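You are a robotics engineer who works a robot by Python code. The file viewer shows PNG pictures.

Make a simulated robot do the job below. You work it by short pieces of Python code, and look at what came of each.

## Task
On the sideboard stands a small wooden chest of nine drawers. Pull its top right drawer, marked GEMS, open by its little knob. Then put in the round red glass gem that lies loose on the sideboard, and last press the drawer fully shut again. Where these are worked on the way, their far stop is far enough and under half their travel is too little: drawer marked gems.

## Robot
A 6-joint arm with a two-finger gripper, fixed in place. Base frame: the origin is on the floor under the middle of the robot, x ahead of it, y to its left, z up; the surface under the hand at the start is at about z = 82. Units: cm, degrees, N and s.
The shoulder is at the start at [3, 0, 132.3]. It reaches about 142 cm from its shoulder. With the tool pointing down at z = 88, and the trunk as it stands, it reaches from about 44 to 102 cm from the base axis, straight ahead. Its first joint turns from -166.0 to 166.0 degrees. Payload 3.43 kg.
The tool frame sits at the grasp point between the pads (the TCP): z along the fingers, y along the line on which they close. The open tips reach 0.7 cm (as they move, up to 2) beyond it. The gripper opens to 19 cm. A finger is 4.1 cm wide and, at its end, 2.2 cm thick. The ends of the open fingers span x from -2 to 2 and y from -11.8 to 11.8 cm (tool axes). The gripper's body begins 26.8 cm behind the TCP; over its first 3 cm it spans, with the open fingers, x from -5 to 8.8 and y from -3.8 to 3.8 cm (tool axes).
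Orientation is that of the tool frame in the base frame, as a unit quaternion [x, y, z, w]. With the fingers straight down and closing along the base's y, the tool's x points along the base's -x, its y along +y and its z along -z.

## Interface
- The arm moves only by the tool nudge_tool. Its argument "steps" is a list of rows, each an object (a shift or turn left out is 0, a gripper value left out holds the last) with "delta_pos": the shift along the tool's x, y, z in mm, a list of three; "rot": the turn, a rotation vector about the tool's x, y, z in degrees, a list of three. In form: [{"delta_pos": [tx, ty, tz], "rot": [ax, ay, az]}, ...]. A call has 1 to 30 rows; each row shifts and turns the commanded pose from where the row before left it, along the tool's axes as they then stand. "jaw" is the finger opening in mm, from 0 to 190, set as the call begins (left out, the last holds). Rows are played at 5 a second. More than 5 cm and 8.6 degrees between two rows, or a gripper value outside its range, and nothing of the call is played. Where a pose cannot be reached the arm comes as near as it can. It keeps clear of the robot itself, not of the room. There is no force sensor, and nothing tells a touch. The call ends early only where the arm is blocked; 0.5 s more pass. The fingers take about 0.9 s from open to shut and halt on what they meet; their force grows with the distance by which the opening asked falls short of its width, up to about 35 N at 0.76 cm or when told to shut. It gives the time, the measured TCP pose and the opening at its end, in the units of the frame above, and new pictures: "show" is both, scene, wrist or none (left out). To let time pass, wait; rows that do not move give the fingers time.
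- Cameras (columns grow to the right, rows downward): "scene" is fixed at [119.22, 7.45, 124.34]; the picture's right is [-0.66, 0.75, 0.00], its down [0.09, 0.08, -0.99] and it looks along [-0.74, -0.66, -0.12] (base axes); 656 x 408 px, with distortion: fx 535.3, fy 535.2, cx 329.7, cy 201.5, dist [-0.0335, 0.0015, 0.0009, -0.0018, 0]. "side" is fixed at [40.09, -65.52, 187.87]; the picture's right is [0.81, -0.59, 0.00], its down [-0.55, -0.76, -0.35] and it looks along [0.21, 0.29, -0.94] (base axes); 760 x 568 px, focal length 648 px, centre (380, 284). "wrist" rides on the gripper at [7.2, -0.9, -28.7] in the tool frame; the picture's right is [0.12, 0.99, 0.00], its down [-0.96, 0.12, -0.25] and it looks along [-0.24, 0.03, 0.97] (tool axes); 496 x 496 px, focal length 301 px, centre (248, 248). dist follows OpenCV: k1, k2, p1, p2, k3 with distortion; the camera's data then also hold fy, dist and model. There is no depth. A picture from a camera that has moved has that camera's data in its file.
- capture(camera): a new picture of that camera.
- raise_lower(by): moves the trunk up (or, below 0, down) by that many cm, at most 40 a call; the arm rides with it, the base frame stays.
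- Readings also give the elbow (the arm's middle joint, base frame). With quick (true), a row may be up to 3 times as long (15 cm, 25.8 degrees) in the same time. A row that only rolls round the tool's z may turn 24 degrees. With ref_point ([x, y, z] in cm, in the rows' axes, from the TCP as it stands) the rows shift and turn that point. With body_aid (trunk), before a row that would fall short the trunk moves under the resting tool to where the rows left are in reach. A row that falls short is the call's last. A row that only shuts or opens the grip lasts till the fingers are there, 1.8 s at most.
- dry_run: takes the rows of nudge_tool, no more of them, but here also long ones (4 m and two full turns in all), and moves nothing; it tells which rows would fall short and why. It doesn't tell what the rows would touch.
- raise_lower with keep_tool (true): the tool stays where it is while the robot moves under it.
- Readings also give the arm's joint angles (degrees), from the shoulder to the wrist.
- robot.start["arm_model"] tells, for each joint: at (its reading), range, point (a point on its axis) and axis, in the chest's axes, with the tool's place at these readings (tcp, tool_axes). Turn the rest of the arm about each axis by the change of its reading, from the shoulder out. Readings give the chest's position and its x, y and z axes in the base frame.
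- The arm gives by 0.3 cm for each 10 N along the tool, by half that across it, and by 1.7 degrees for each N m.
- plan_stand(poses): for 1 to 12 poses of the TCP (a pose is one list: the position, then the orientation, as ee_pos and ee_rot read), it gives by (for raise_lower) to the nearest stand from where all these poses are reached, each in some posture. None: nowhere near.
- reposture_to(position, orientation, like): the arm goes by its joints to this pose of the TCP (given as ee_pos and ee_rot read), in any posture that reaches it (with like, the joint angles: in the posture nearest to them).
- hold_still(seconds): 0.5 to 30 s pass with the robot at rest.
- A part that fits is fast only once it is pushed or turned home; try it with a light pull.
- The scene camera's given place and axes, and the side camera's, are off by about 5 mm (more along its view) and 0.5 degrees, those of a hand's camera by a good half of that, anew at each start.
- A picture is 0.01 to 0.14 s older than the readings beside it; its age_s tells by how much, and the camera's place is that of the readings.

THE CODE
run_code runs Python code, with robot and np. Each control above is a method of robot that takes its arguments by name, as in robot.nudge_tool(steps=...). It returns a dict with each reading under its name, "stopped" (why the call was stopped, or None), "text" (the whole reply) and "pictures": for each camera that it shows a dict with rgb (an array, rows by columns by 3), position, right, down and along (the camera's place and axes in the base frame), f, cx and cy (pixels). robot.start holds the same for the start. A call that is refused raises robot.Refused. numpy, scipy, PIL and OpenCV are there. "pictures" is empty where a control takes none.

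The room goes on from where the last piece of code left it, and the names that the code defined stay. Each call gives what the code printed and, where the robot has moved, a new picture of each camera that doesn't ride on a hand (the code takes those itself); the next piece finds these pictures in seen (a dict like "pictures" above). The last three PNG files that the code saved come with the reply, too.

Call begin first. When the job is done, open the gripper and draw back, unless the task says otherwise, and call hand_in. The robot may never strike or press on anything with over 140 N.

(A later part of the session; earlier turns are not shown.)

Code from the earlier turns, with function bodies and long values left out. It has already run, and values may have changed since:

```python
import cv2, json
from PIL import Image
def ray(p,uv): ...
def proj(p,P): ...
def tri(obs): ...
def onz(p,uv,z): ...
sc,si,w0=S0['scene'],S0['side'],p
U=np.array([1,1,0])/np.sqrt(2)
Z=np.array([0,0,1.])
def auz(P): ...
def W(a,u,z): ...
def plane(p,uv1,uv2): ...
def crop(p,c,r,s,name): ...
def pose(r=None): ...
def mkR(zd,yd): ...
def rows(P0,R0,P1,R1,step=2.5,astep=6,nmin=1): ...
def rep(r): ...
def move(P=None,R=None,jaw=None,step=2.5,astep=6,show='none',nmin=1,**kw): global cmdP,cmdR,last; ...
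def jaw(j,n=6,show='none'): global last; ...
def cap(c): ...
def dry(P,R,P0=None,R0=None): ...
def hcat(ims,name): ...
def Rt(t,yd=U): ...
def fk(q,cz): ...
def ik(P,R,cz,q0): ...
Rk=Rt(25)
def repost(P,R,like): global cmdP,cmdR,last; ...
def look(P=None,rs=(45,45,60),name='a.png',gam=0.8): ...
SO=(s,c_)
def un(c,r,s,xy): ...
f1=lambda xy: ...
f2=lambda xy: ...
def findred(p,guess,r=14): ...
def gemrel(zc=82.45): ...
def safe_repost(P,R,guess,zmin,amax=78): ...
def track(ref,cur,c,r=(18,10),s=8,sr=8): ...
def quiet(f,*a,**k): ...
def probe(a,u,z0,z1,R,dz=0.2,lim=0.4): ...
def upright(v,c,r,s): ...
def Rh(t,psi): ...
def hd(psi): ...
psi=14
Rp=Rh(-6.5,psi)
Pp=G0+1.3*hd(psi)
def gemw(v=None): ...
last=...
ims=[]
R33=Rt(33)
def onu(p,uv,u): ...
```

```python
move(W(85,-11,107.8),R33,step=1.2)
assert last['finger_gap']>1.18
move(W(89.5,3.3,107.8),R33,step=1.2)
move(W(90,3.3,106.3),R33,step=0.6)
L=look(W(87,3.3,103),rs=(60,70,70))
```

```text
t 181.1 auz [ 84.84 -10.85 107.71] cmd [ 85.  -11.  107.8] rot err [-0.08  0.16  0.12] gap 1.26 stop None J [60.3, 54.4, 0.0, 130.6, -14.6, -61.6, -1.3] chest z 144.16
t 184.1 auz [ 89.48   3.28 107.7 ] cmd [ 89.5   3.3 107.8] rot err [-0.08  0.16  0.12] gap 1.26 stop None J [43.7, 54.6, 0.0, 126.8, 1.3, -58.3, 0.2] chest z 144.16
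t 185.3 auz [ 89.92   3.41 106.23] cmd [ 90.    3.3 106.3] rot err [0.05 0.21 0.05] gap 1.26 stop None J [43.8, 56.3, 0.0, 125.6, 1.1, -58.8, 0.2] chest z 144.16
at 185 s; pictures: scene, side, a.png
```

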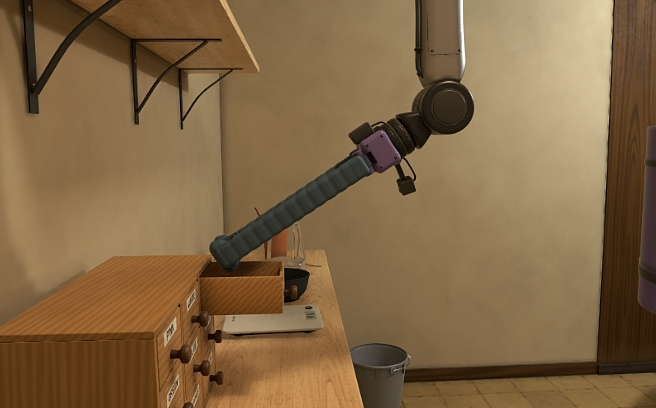

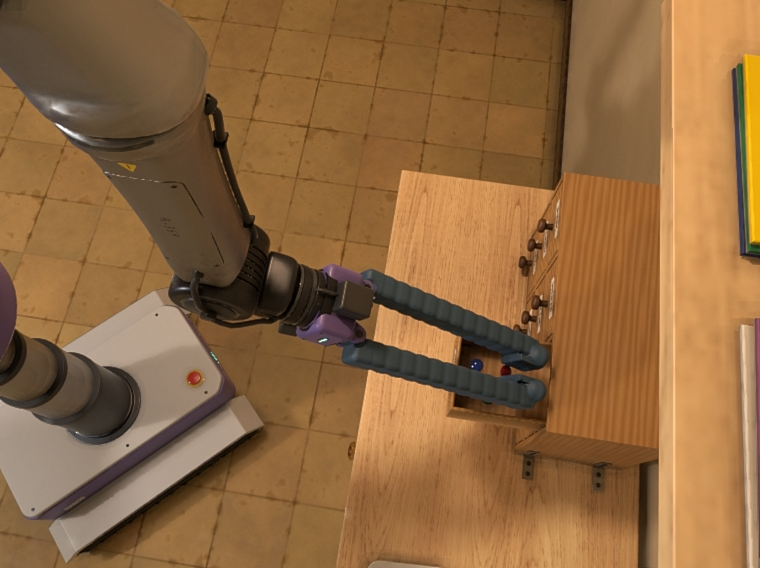

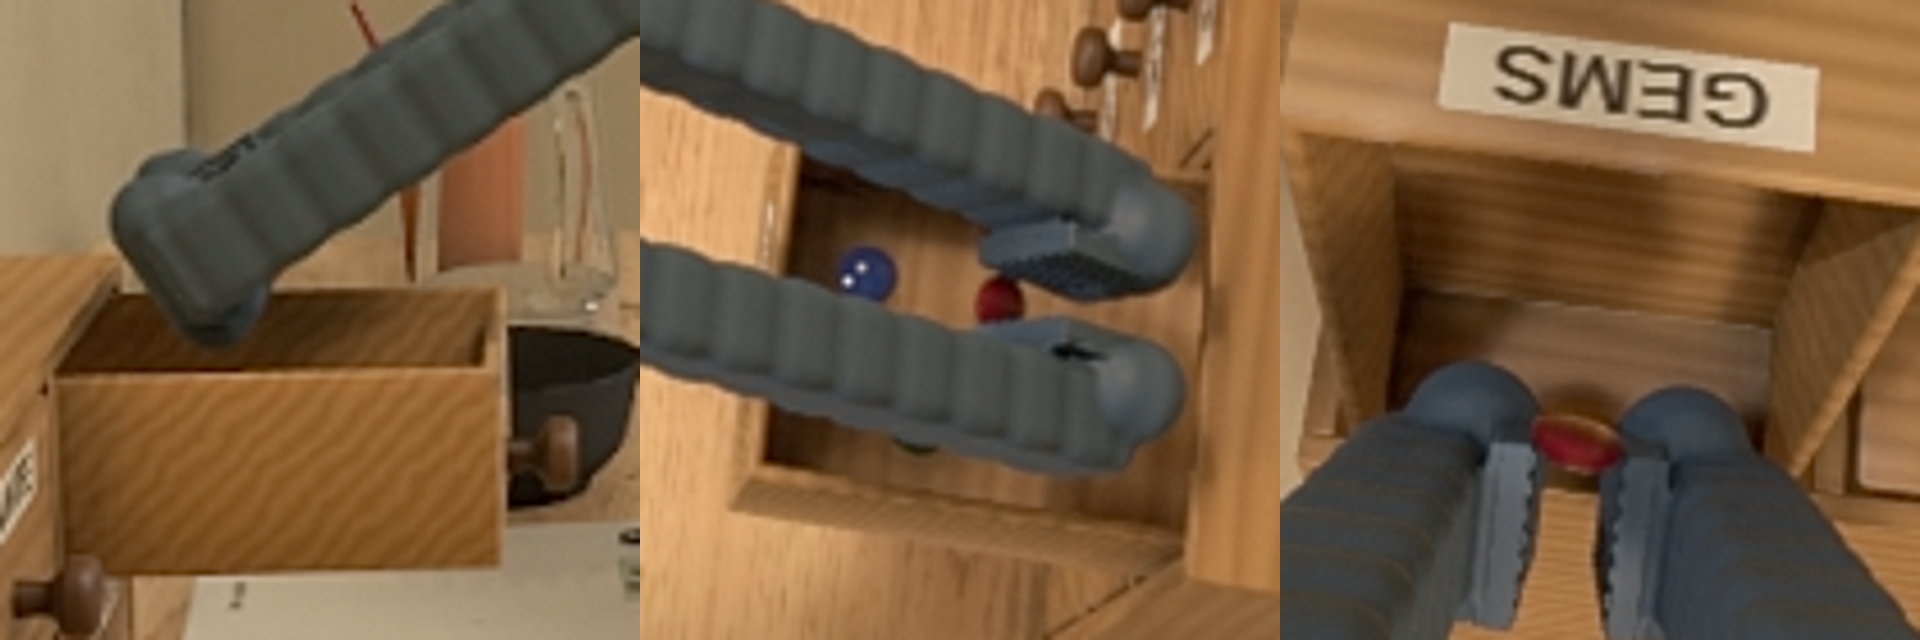

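```python
move(W(90.3,3.27,104),R33,step=0.4)
move(W(90.5,3.27,102.3),R33,step=0.3)
L=look(W(88,3.3,102),rs=(60,70,80))
```

```text
t 186.9 auz [ 90.15   3.25 103.86] cmd [ 90.3    3.27 104.  ] rot err [0.02 0.05 0.19] gap 1.26 stop None J [43.8, 58.9, 0.0, 124.3, 1.1, -60.0, 0.2] chest z 144.16
t 188.5 auz [ 90.35   3.38 102.24] cmd [ 90.5    3.27 102.3 ] rot err [0.02 0.05 0.19] gap 1.26 stop None J [43.9, 60.7, 0.0, 123.2, 1.0, -60.8, 0.3] chest z 144.16
at 189 s; pictures: scene, side, a.png
```

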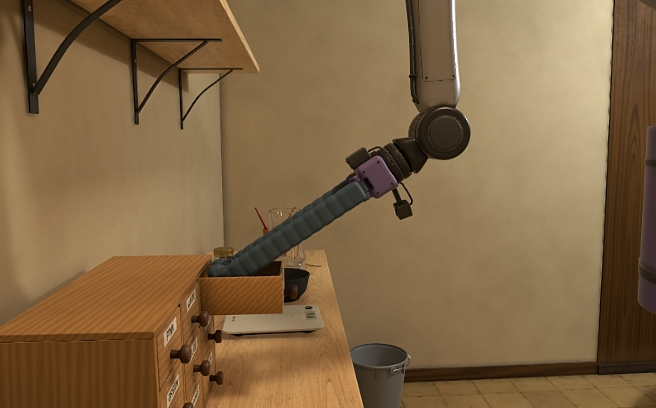

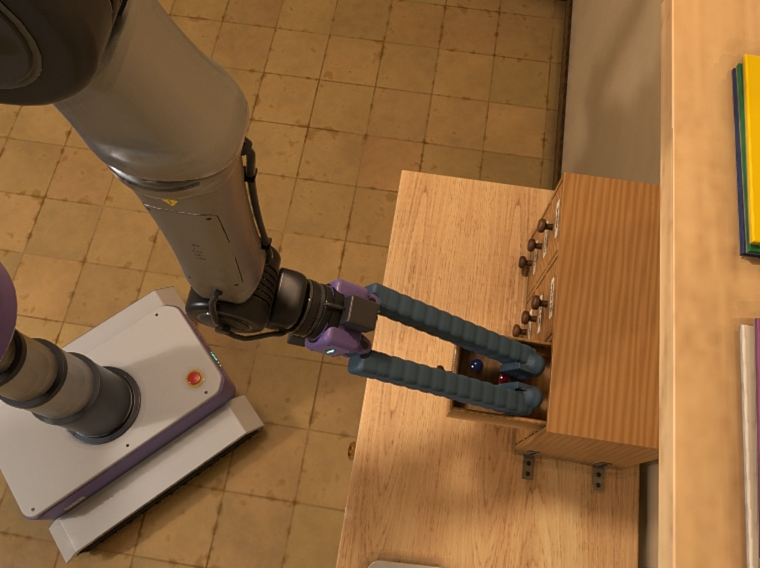

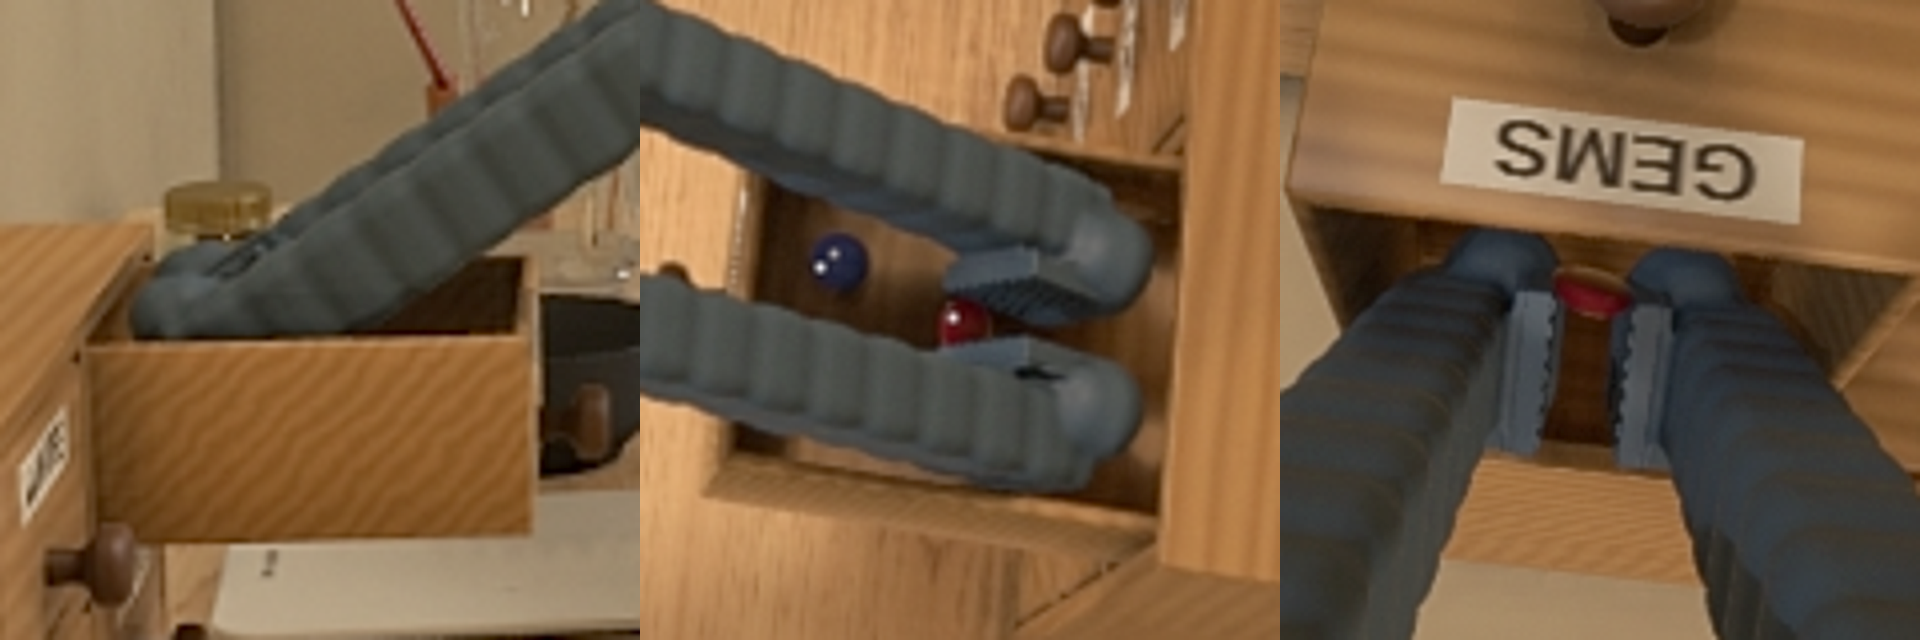

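```python
for a,z in ((90.8,101.4),(91.0,100.9),(91.1,100.5)):
    move(W(a,3.3,z),R33,step=0.2)
    if last['stopped'] or pose()[0][2]-z>0.15: break
L=look(W(88,3.3,101),rs=(60,70,80))
```

```text
t 189.9 auz [ 90.69   3.43 101.38] cmd [ 90.8   3.3 101.4] rot err [0.01 0.12 0.07] gap 1.26 stop None J [43.8, 61.7, 0.0, 122.3, 1.1, -60.8, 0.3] chest z 144.16
t 190.8 auz [ 90.84   3.44 100.86] cmd [ 91.    3.3 100.9] rot err [-0.03  0.03  0.1 ] gap 1.26 stop None J [43.8, 62.2, 0.0, 121.9, 1.1, -61.0, 0.3] chest z 144.16
t 191.5 auz [ 91.22   3.37 100.53] cmd [ 91.1   3.3 100.5] rot err [0.17 0.05 0.16] gap 1.0 stop None J [43.8, 62.6, 0.0, 121.5, 1.2, -61.0, 0.2] chest z 144.16
at 192 s; pictures: scene, side, a.png
```

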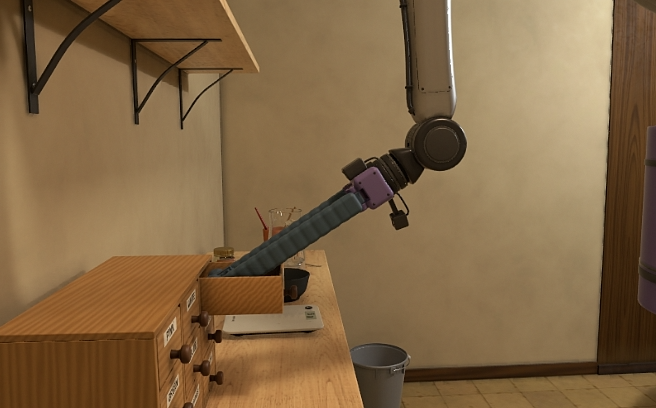

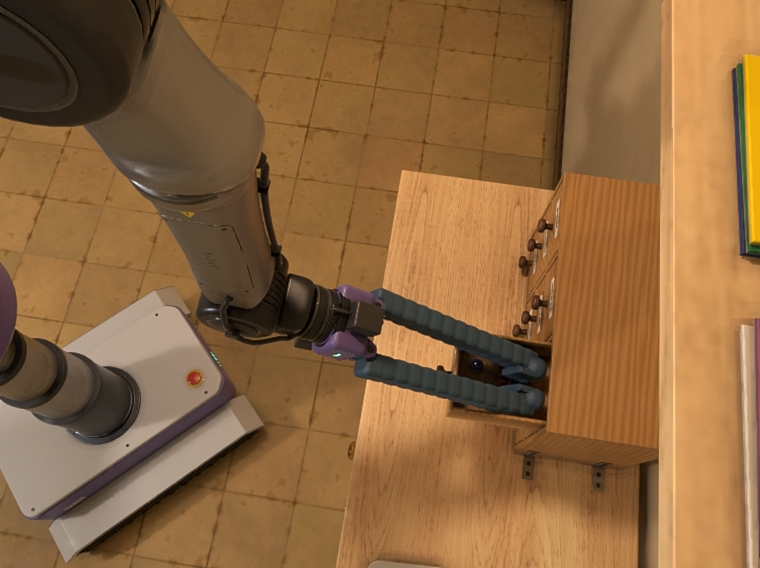

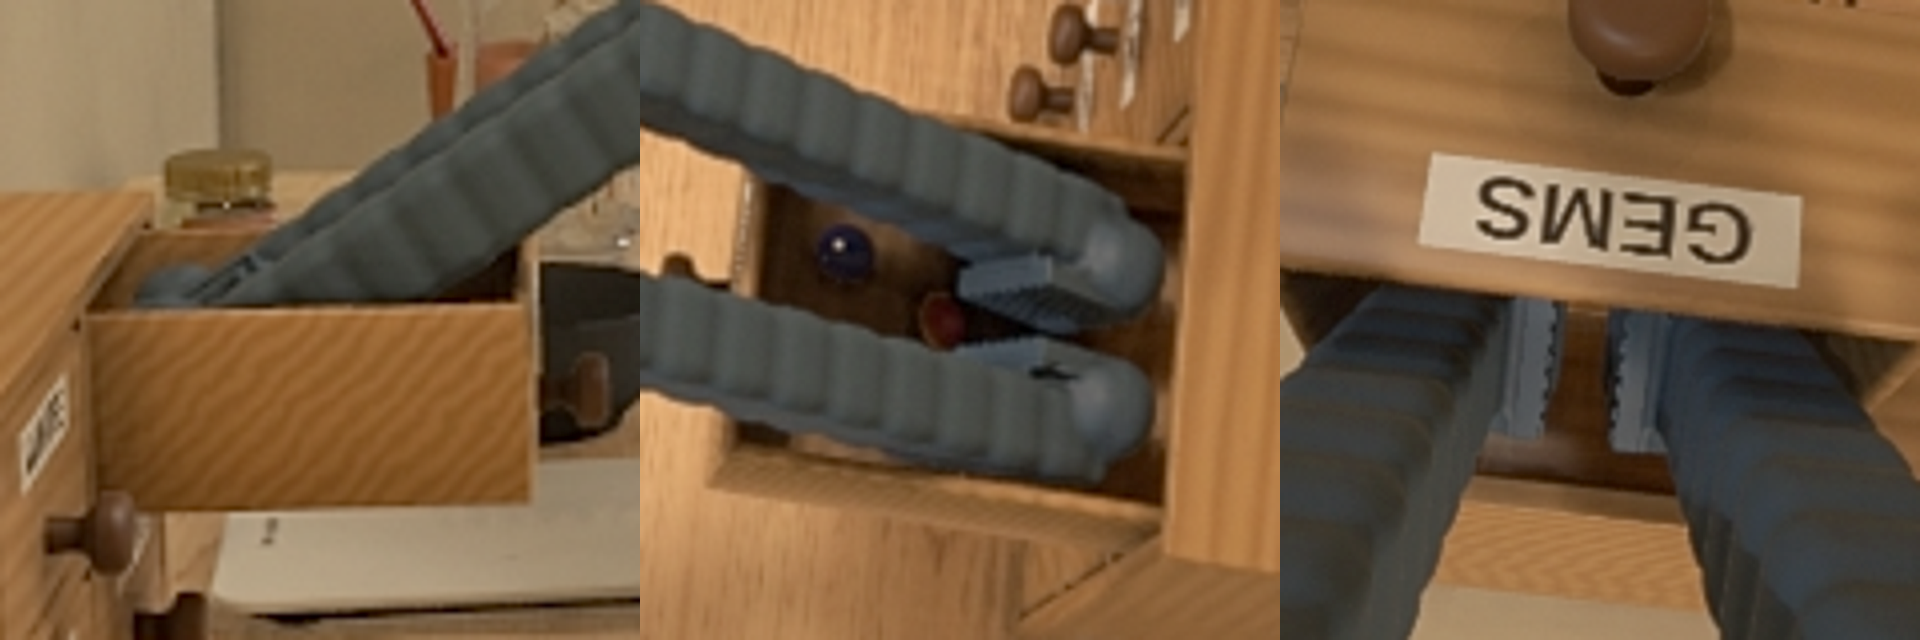

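```python
move(W(90.4,3.33,102.5),R33,step=0.4)
move(W(89.8,3.33,108),R33,step=0.8)
move(W(80,3.33,112),R33,step=1.5)
s=cap('side');crop(s,(500,380),70,7,'b.png')
L=look(W(87,3.3,101),rs=(60,70,80))
```

```text
t 193.3 auz [ 90.25   3.4  102.54] cmd [ 90.4    3.33 102.5 ] rot err [0.01 0.12 0.07] gap 1.0 stop None J [43.7, 60.4, 0.0, 123.4, 1.2, -60.7, 0.3] chest z 144.16
t 195.1 auz [ 89.77   3.5  107.93] cmd [ 89.8    3.33 108.  ] rot err [0.01 0.12 0.07] gap 1.0 stop None J [43.7, 54.4, 0.0, 126.4, 1.2, -57.7, 0.2] chest z 144.16
t 197.1 auz [ 79.91   3.44 112.04] cmd [ 80.     3.33 112.  ] rot err [-0.08  0.16  0.12] gap 1.0 stop None J [43.4, 49.5, 0.0, 140.7, 1.4, -67.1, 0.5] chest z 144.11
at 197 s; pictures: scene, side, b.png, a.png
```

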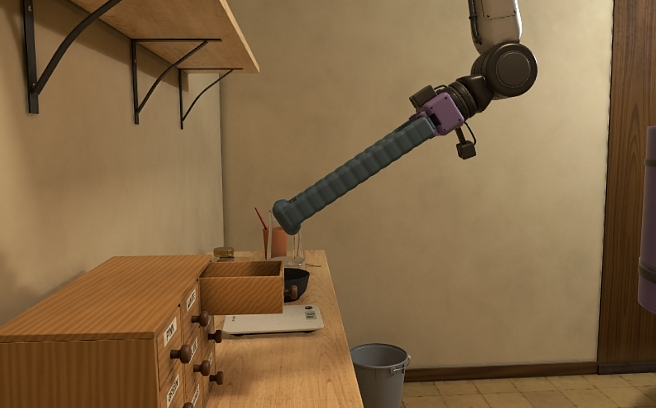

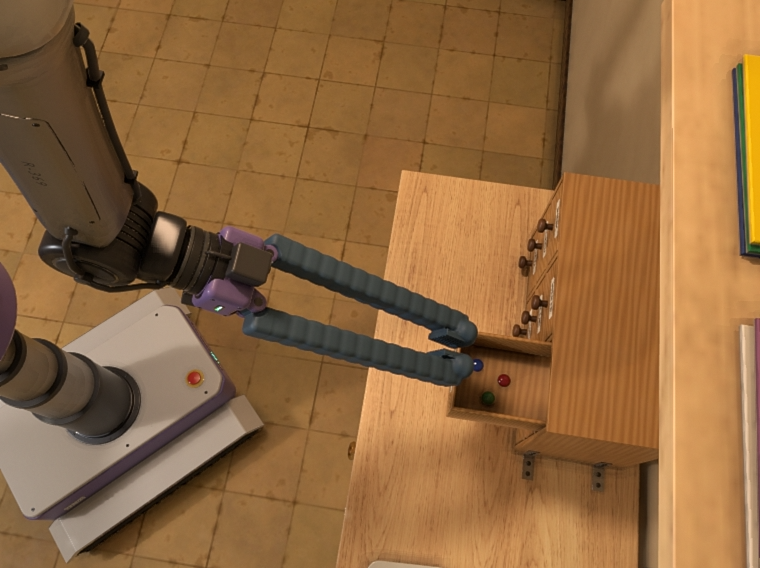

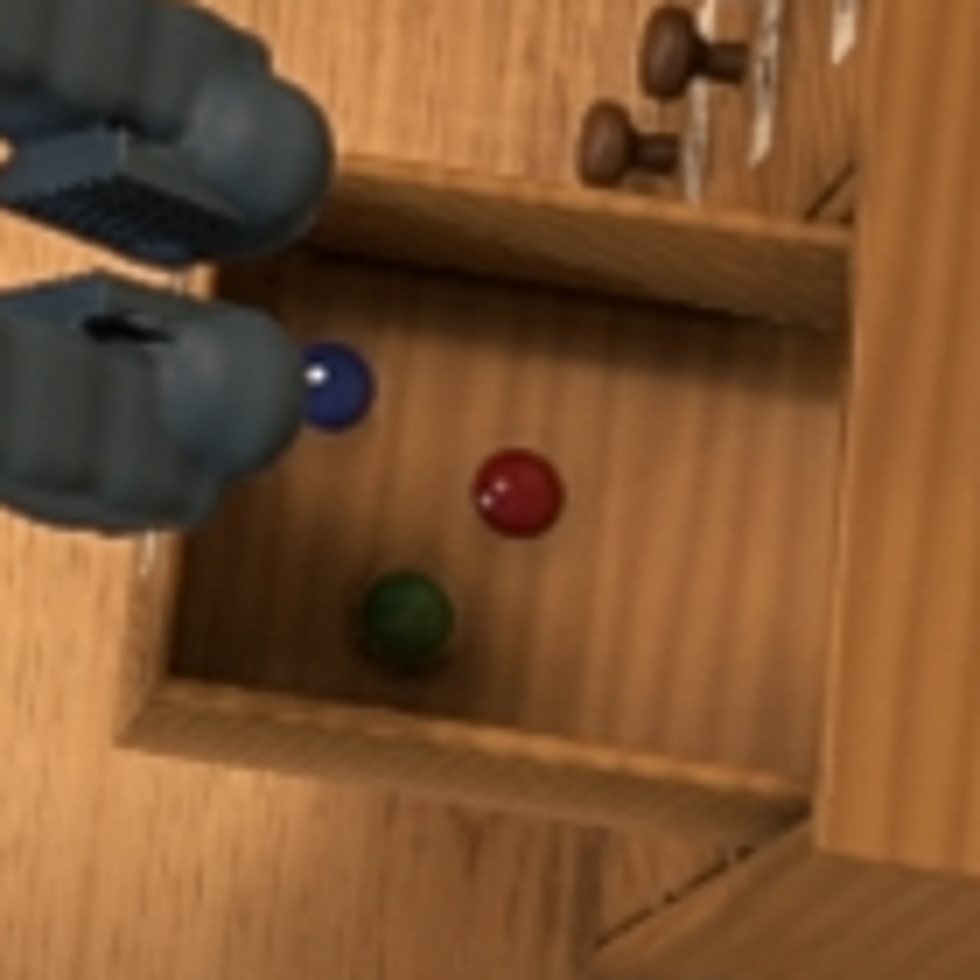

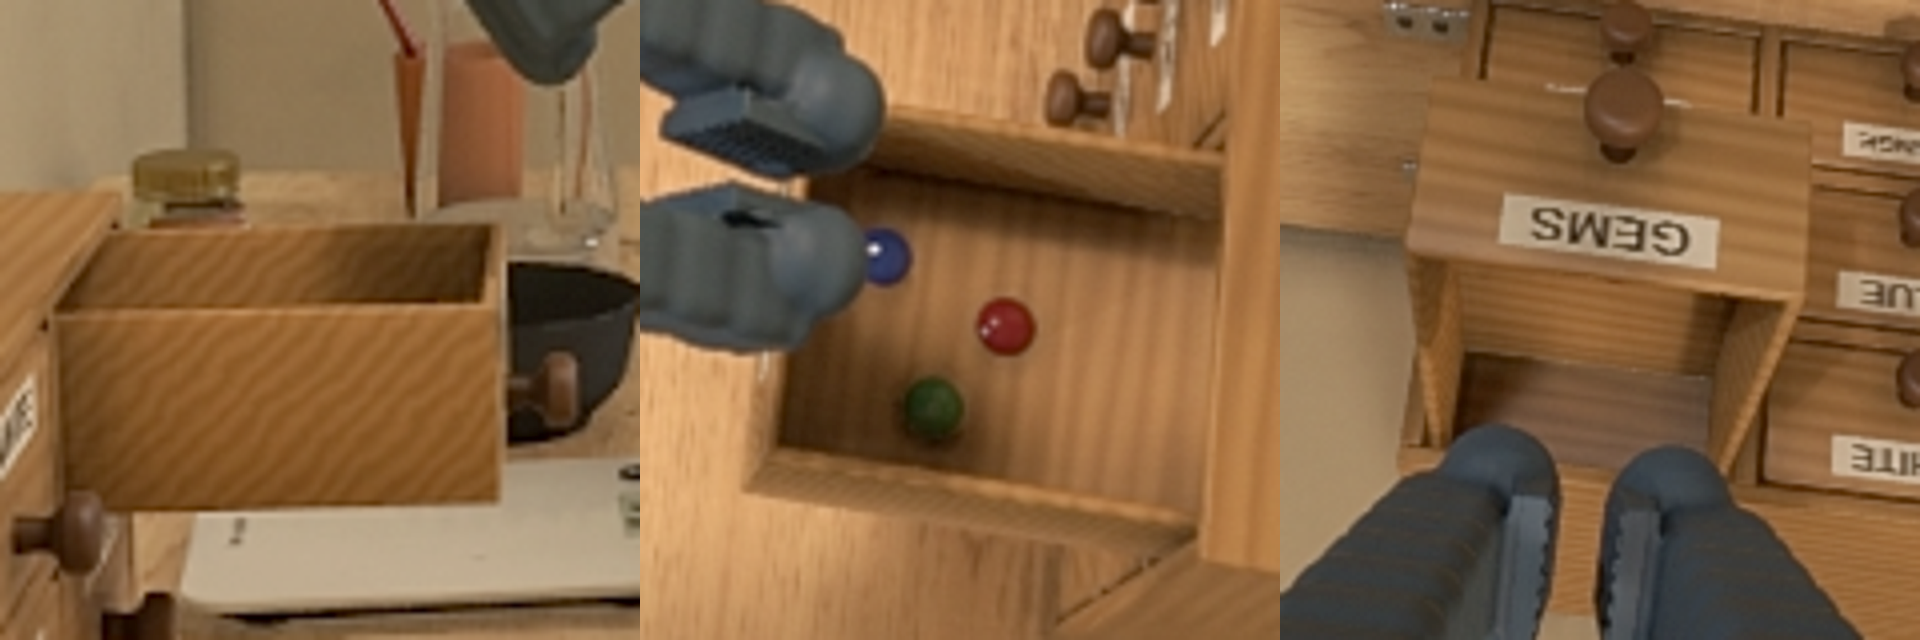

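```python
dry(W(75.8,3.33,105.5),Rk)
move(W(75.8,3.33,105.5),Rk,step=1.2,astep=2,jaw=40)
move(W(75.8,3.33,99.0),Rk,step=1.0)
L=look(W(80,3.3,100),rs=(60,70,80),name='b.png')
move(W(78.2,3.33,99.0),Rk,step=0.5)
move(W(80.5,3.33,99.0),Rk,step=0.25)
move(W(90.0,3.33,99.0),Rk,step=0.4)
L=look(W(92,3.3,100),rs=(45,45,70))
```

```text
every row is in reach
t 198.9 auz [ 75.63   3.39 105.47] cmd [ 75.8    3.33 105.5 ] rot err [ 0.11  0.1  -0.21] gap 3.99 stop None J [43.0, 67.2, 0.0, 143.9, 1.9, -96.0, 0.9] chest z 144.11
t 200.7 auz [75.67  3.37 98.86] cmd [75.8   3.33 99.  ] rot err [ 0.1  -0.04 -0.15] gap 3.99 stop None J [43.0, 75.0, 0.0, 139.0, 1.9, -99.1, 0.9] chest z 144.11
t 202.0 auz [78.06  3.41 98.93] cmd [78.2   3.33 99.  ] rot err [ 0.11  0.1  -0.21] gap 3.99 stop None J [43.1, 73.7, 0.0, 136.4, 1.8, -95.1, 0.8] chest z 144.11
t 204.3 auz [80.48  3.51 98.94] cmd [80.5   3.33 99.  ] rot err [ 0.11  0.1  -0.21] gap 3.99 stop None J [43.2, 72.6, 0.0, 133.8, 1.7, -91.5, 0.6] chest z 144.11
t 209.4 auz [90.08  3.43 99.05] cmd [90.    3.33 99.  ] rot err [ 0.17  0.13 -0.12] gap 3.99 stop None J [43.5, 69.9, 0.0, 122.5, 1.4, -77.4, 0.1] chest z 144.11
at 209 s; pictures: scene, side, b.png, a.png
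```

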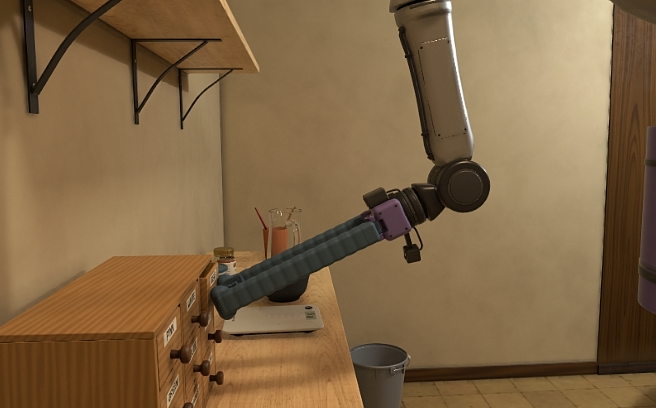

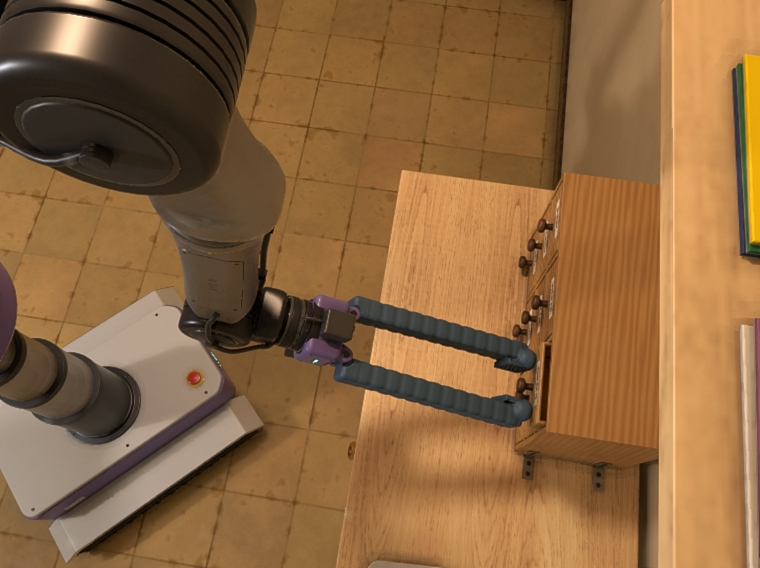

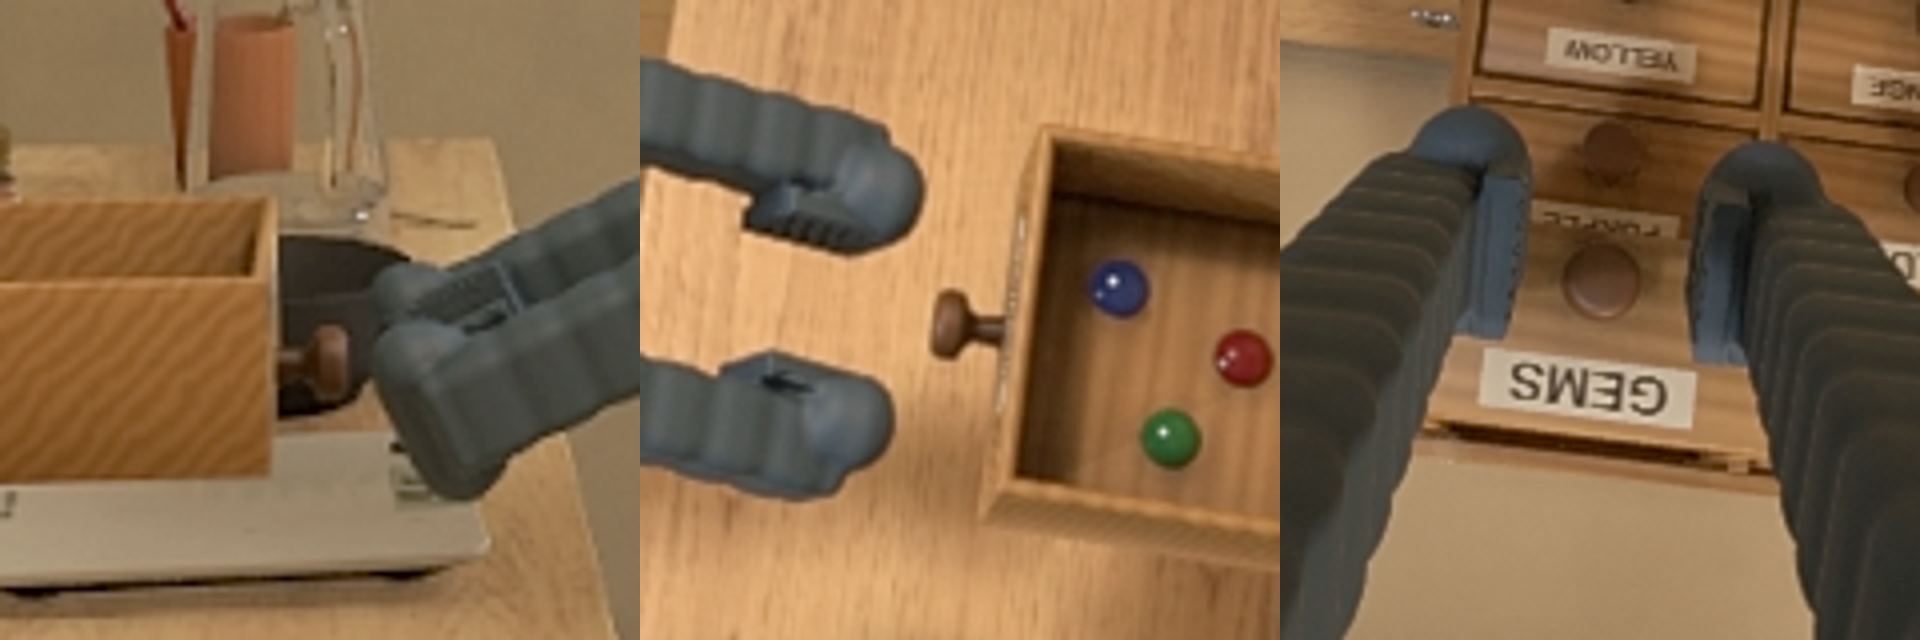

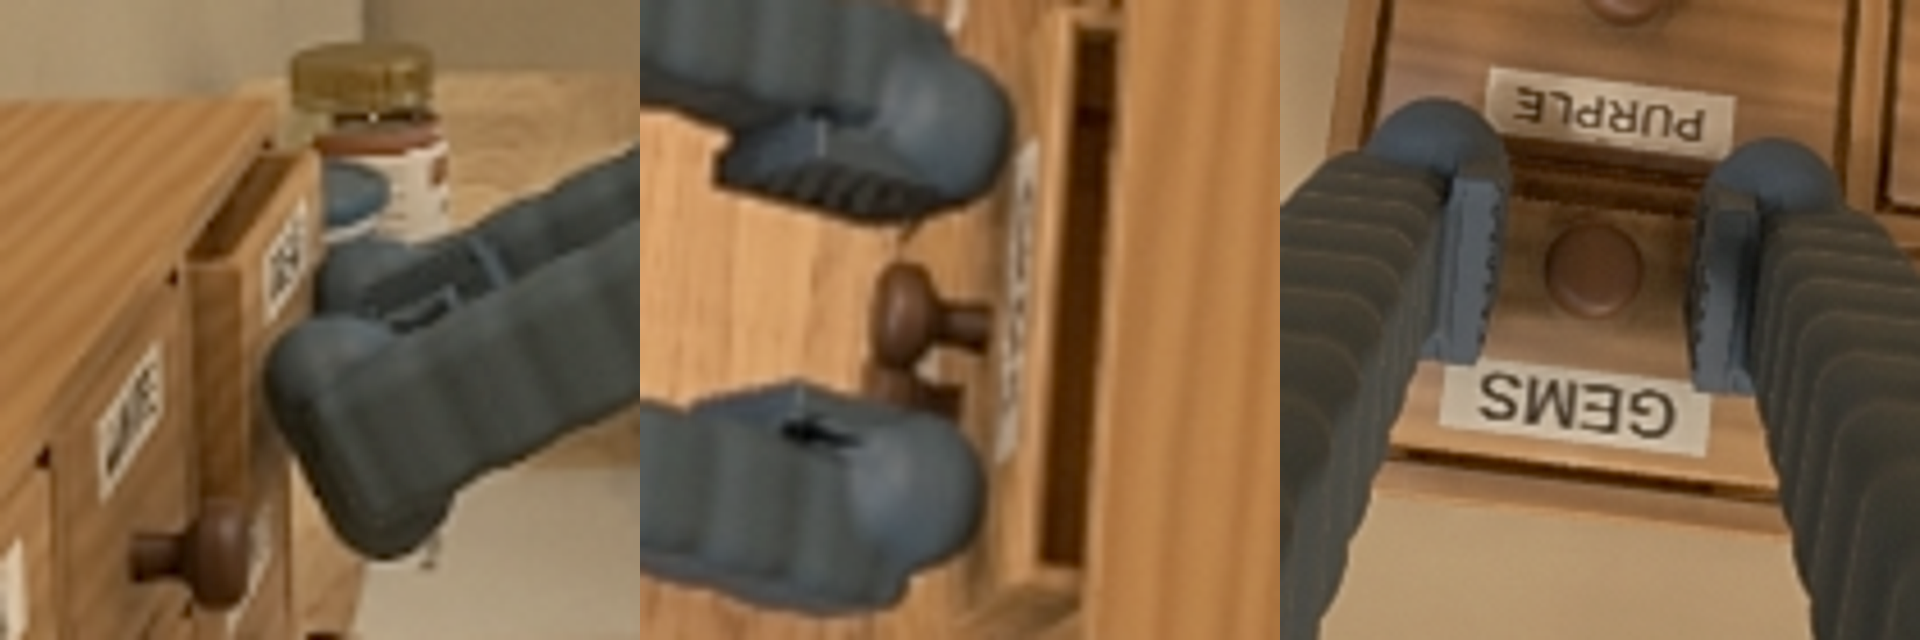

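```python
for a in (91.0,91.3,91.55,91.8,92.0):
    move(W(a,3.33,99.0),Rk,step=0.15)
    if last['stopped'] or a-auz(pose()[0])[0]>0.4: break
move(W(90.5,3.33,99.0),Rk,step=0.4)
move(W(82,3.33,103),Rk,step=1.2)
s=cap('side');c_=cap('scene');v=cap('wrist')
hcat([crop(si,(535,388),40,10,None),crop(s,(535,388),40,10,None)],'a.png')
hcat([crop(sc,(208,295),40,10,None),crop(c_,(208,295),40,10,None)],'b.png')
Image.fromarray(v['rgb']).resize((992,992),Image.LANCZOS).save('w.png')
def tr2(ref,cur,c,r,s=16,sr=3):
    x,y=c;g=lambda p:cv2.cvtColor(p['rgb'],cv2.COLOR_RGB2GRAY).astype(np.float32)
    T=cv2.resize(g(ref)[y-r[1]:y+r[1],x-r[0]:x+r[0]],None,fx=s,fy=s,interpolation=cv2.INTER_CUBIC)
    I=cv2.resize(g(cur)[y-r[1]-sr:y+r[1]+sr,x-r[0]-sr:x+r[0]+sr],None,fx=s,fy=s,interpolation=cv2.INTER_CUBIC)
    _,v,_,l=cv2.minMaxLoc(cv2.matchTemplate(I,T,cv2.TM_CCOEFF_NORMED));return np.array(l)/s-sr,v
print('knob',tr2(si,s,(535,385),(9,6)),'label',tr2(si,s,(546,388),(4,24)),'other knob',tr2(si,s,(540,301),(9,7)))
```

```text
t 211.1 auz [90.98  3.37 98.98] cmd [91.    3.33 99.  ] rot err [ 0.1  -0.04 -0.15] gap 3.99 stop None J [43.6, 69.8, 0.0, 121.3, 1.4, -76.2, 0.1] chest z 144.11
t 211.7 auz [91.18  3.43 99.04] cmd [91.3   3.33 99.  ] rot err [ 0.19 -0.08 -0.21] gap 3.99 stop None J [43.5, 69.8, 0.0, 121.0, 1.4, -75.8, 0.1] chest z 144.11
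t 212.3 auz [91.19  3.42 99.04] cmd [91.55  3.33 99.  ] rot err [ 0.08  0.01 -0.19] gap 3.99 stop None J [43.6, 69.8, 0.0, 121.0, 1.3, -75.8, 0.1] chest z 144.09
t 212.8 auz [91.2   3.42 99.04] cmd [91.8   3.33 99.  ] rot err [ 0.08  0.01 -0.19] gap 3.99 stop None J [43.6, 69.8, 0.0, 120.9, 1.3, -75.7, 0.1] chest z 144.09
t 214.0 auz [90.53  3.34 98.97] cmd [90.5   3.33 99.  ] rot err [ 0.08  0.01 -0.19] gap 3.99 stop None J [43.6, 69.9, 0.0, 121.8, 1.4, -76.8, 0.1] chest z 144.09
t 216.0 auz [ 82.02   3.49 102.98] cmd [ 82.     3.33 103.  ] rot err [ 0.02  0.14 -0.15] gap 3.99 stop None J [43.2, 67.3, 0.0, 134.9, 1.6, -87.1, 0.5] chest z 144.09
knob (array([0., 0.]), 0.9825524091720581) label (array([ 0.06, -0.06]), 0.9451375007629395) other knob (array([0.  , 0.06]), 0.985267162322998)
at 216 s; pictures: scene, side, a.png, b.png, w.png
```

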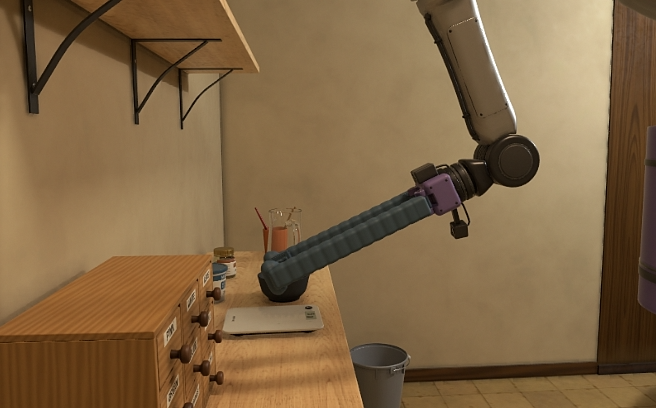

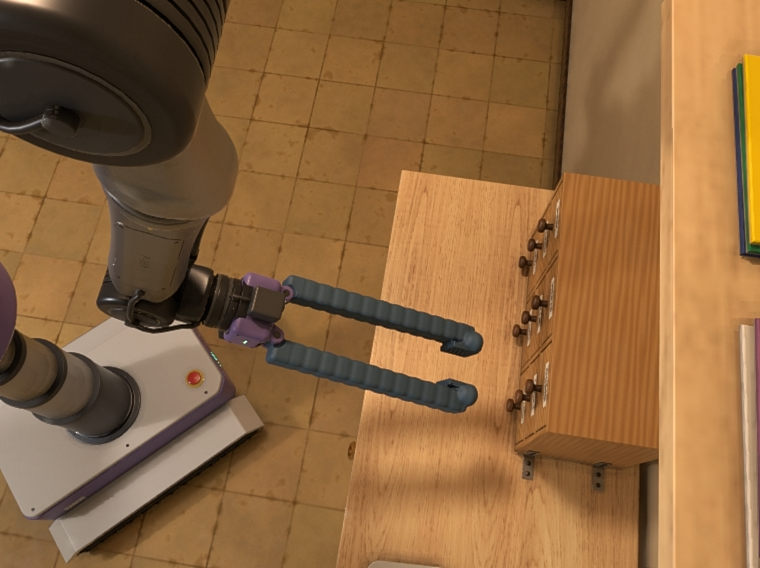

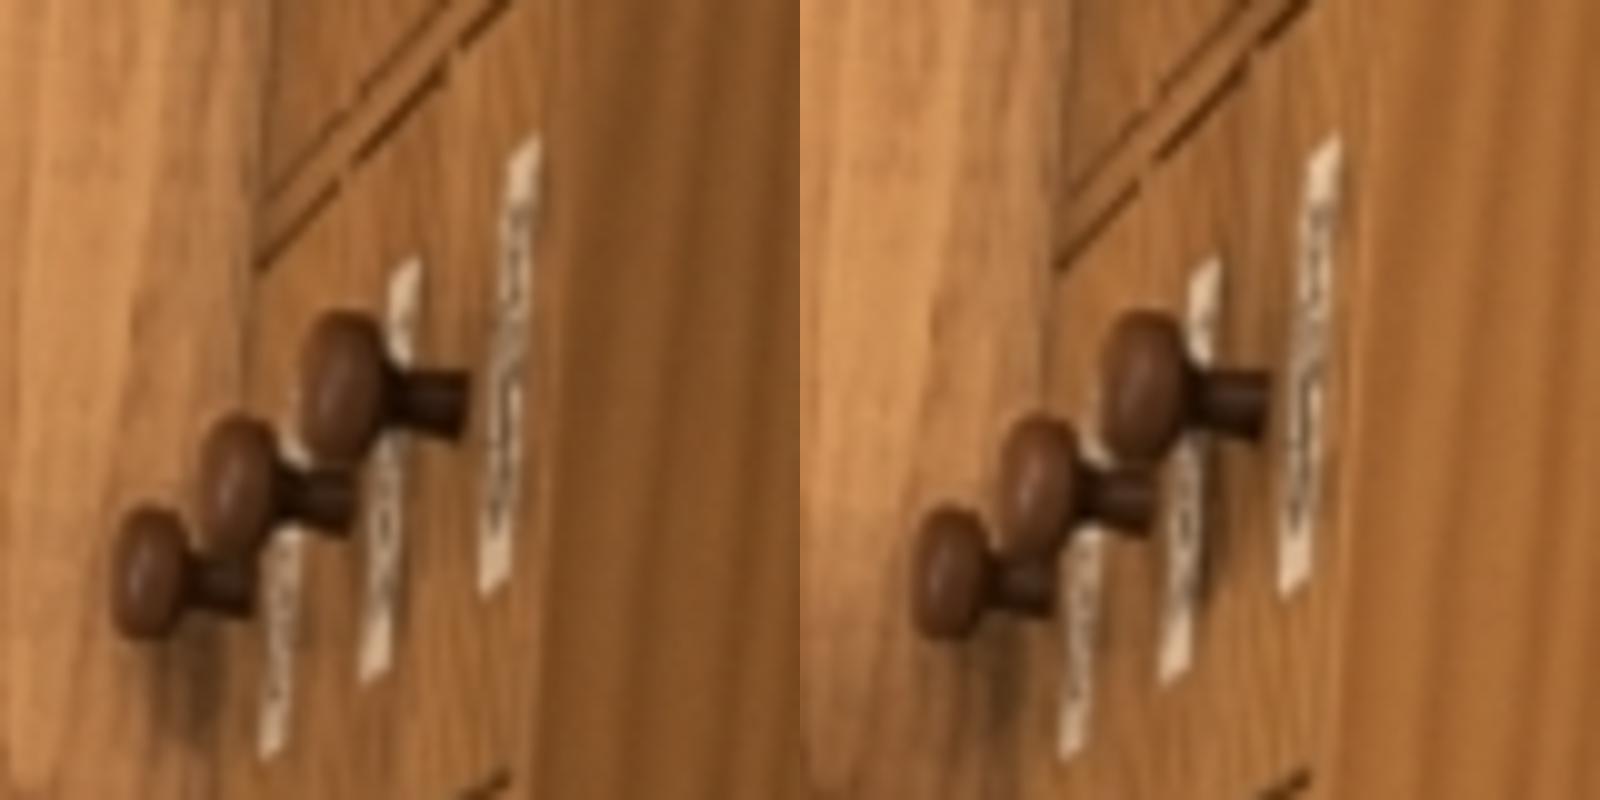

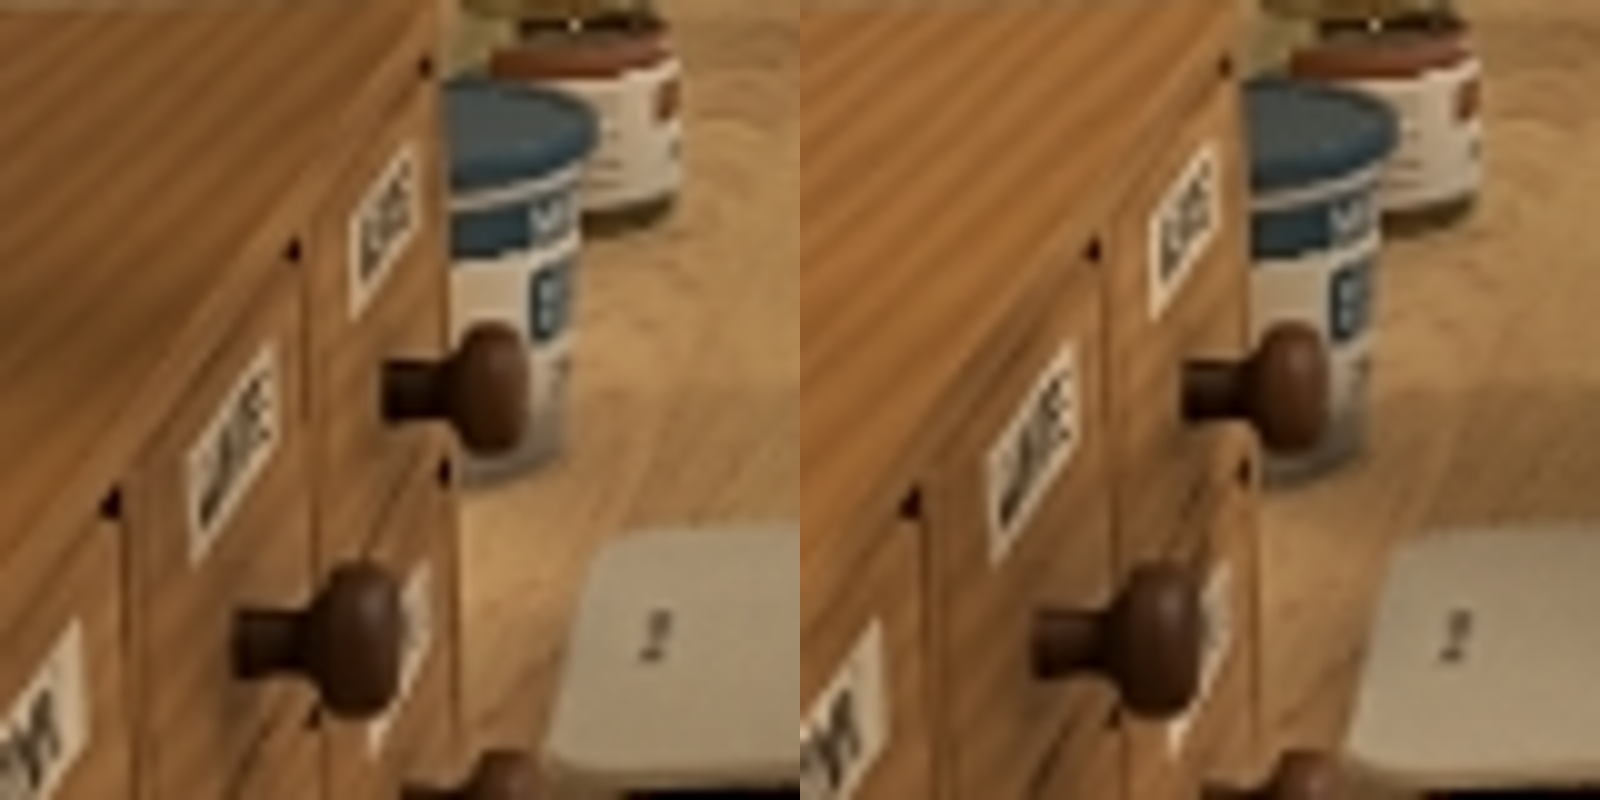

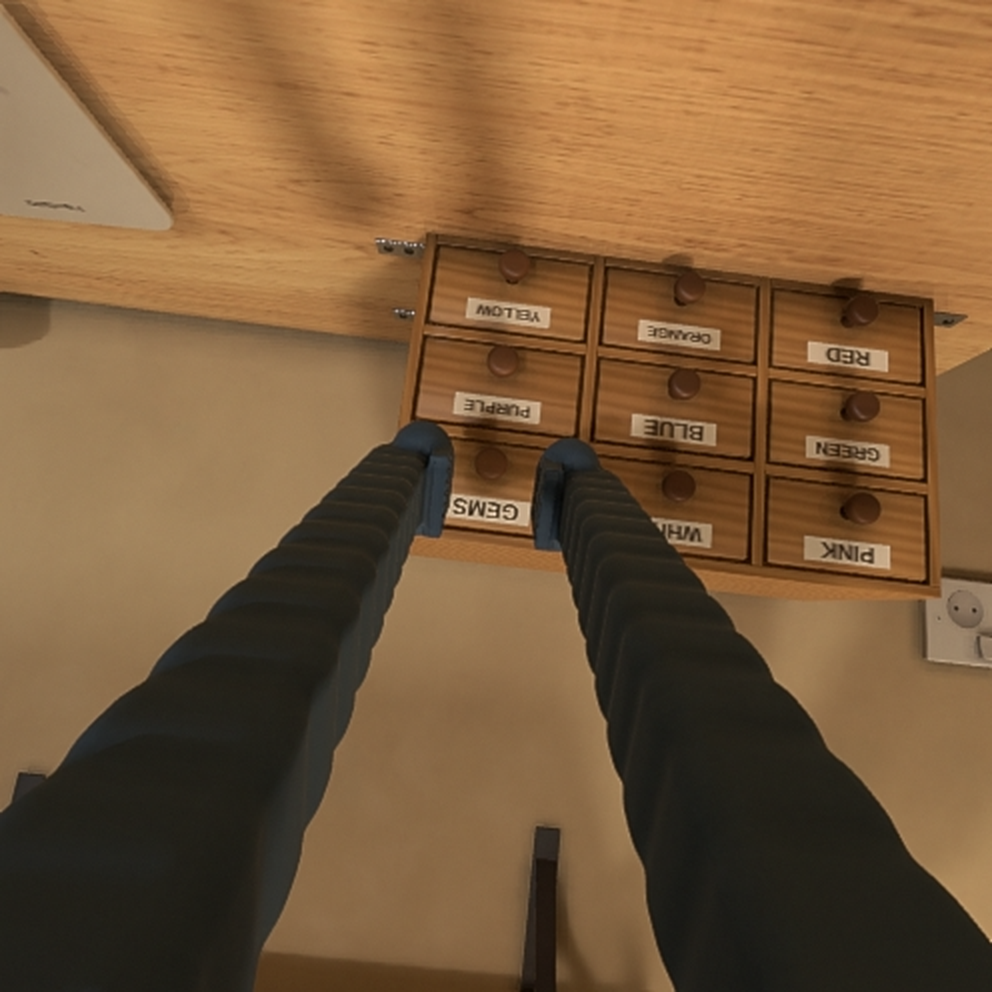

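```python
dry(W(74,3.3,118),Rt(50))
move(W(74,3.3,118),Rt(50),step=1.8,astep=3)
jaw(190,6)
last=robot.hold_still(seconds=2)
s=cap('side');print('knob',tr2(si,s,(535,385),(9,6)))
```

```text
every row is in reach
t 218.4 auz [ 73.88   3.39 117.97] cmd [ 74.    3.3 118. ] rot err [-0.09 -0.14 -0.14] gap 3.99 stop None J [43.4, 30.3, 0.0, 139.1, 2.0, -29.6, -0.7] chest z 144.2
t 220.5 auz [ 73.89   3.39 118.01] cmd [ 74.    3.3 118. ] rot err [-0.04 -0.16 -0.32] gap 18.98 stop None J [43.4, 30.2, 0.0, 139.0, 2.2, -29.3, -0.9] chest z 144.21
knob (array([ 0.  , -0.06]), 0.9918678998947144)
at 223 s; pictures: scene, side
```

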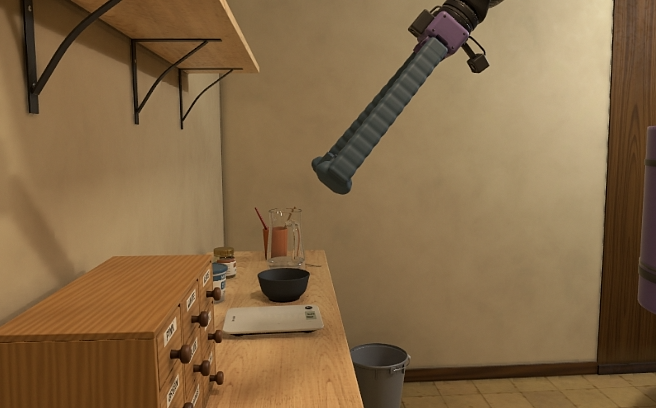

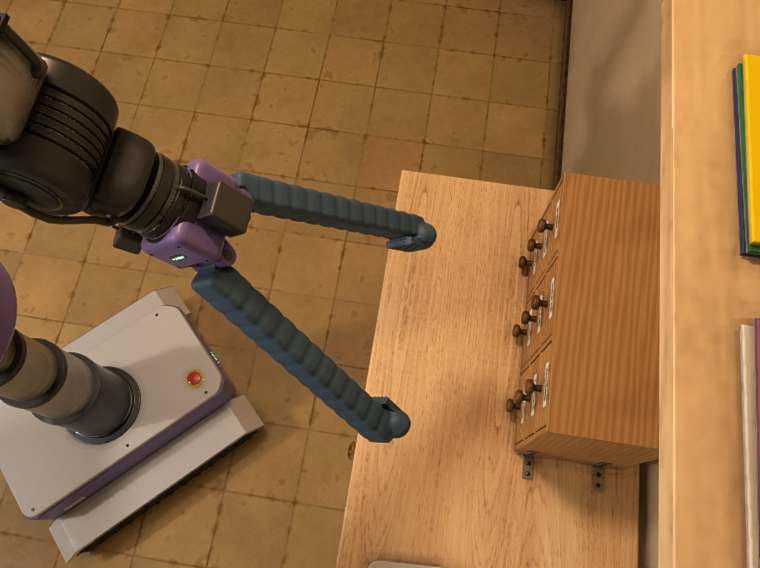

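Request:
hand_in()

```text
Handed in.
```

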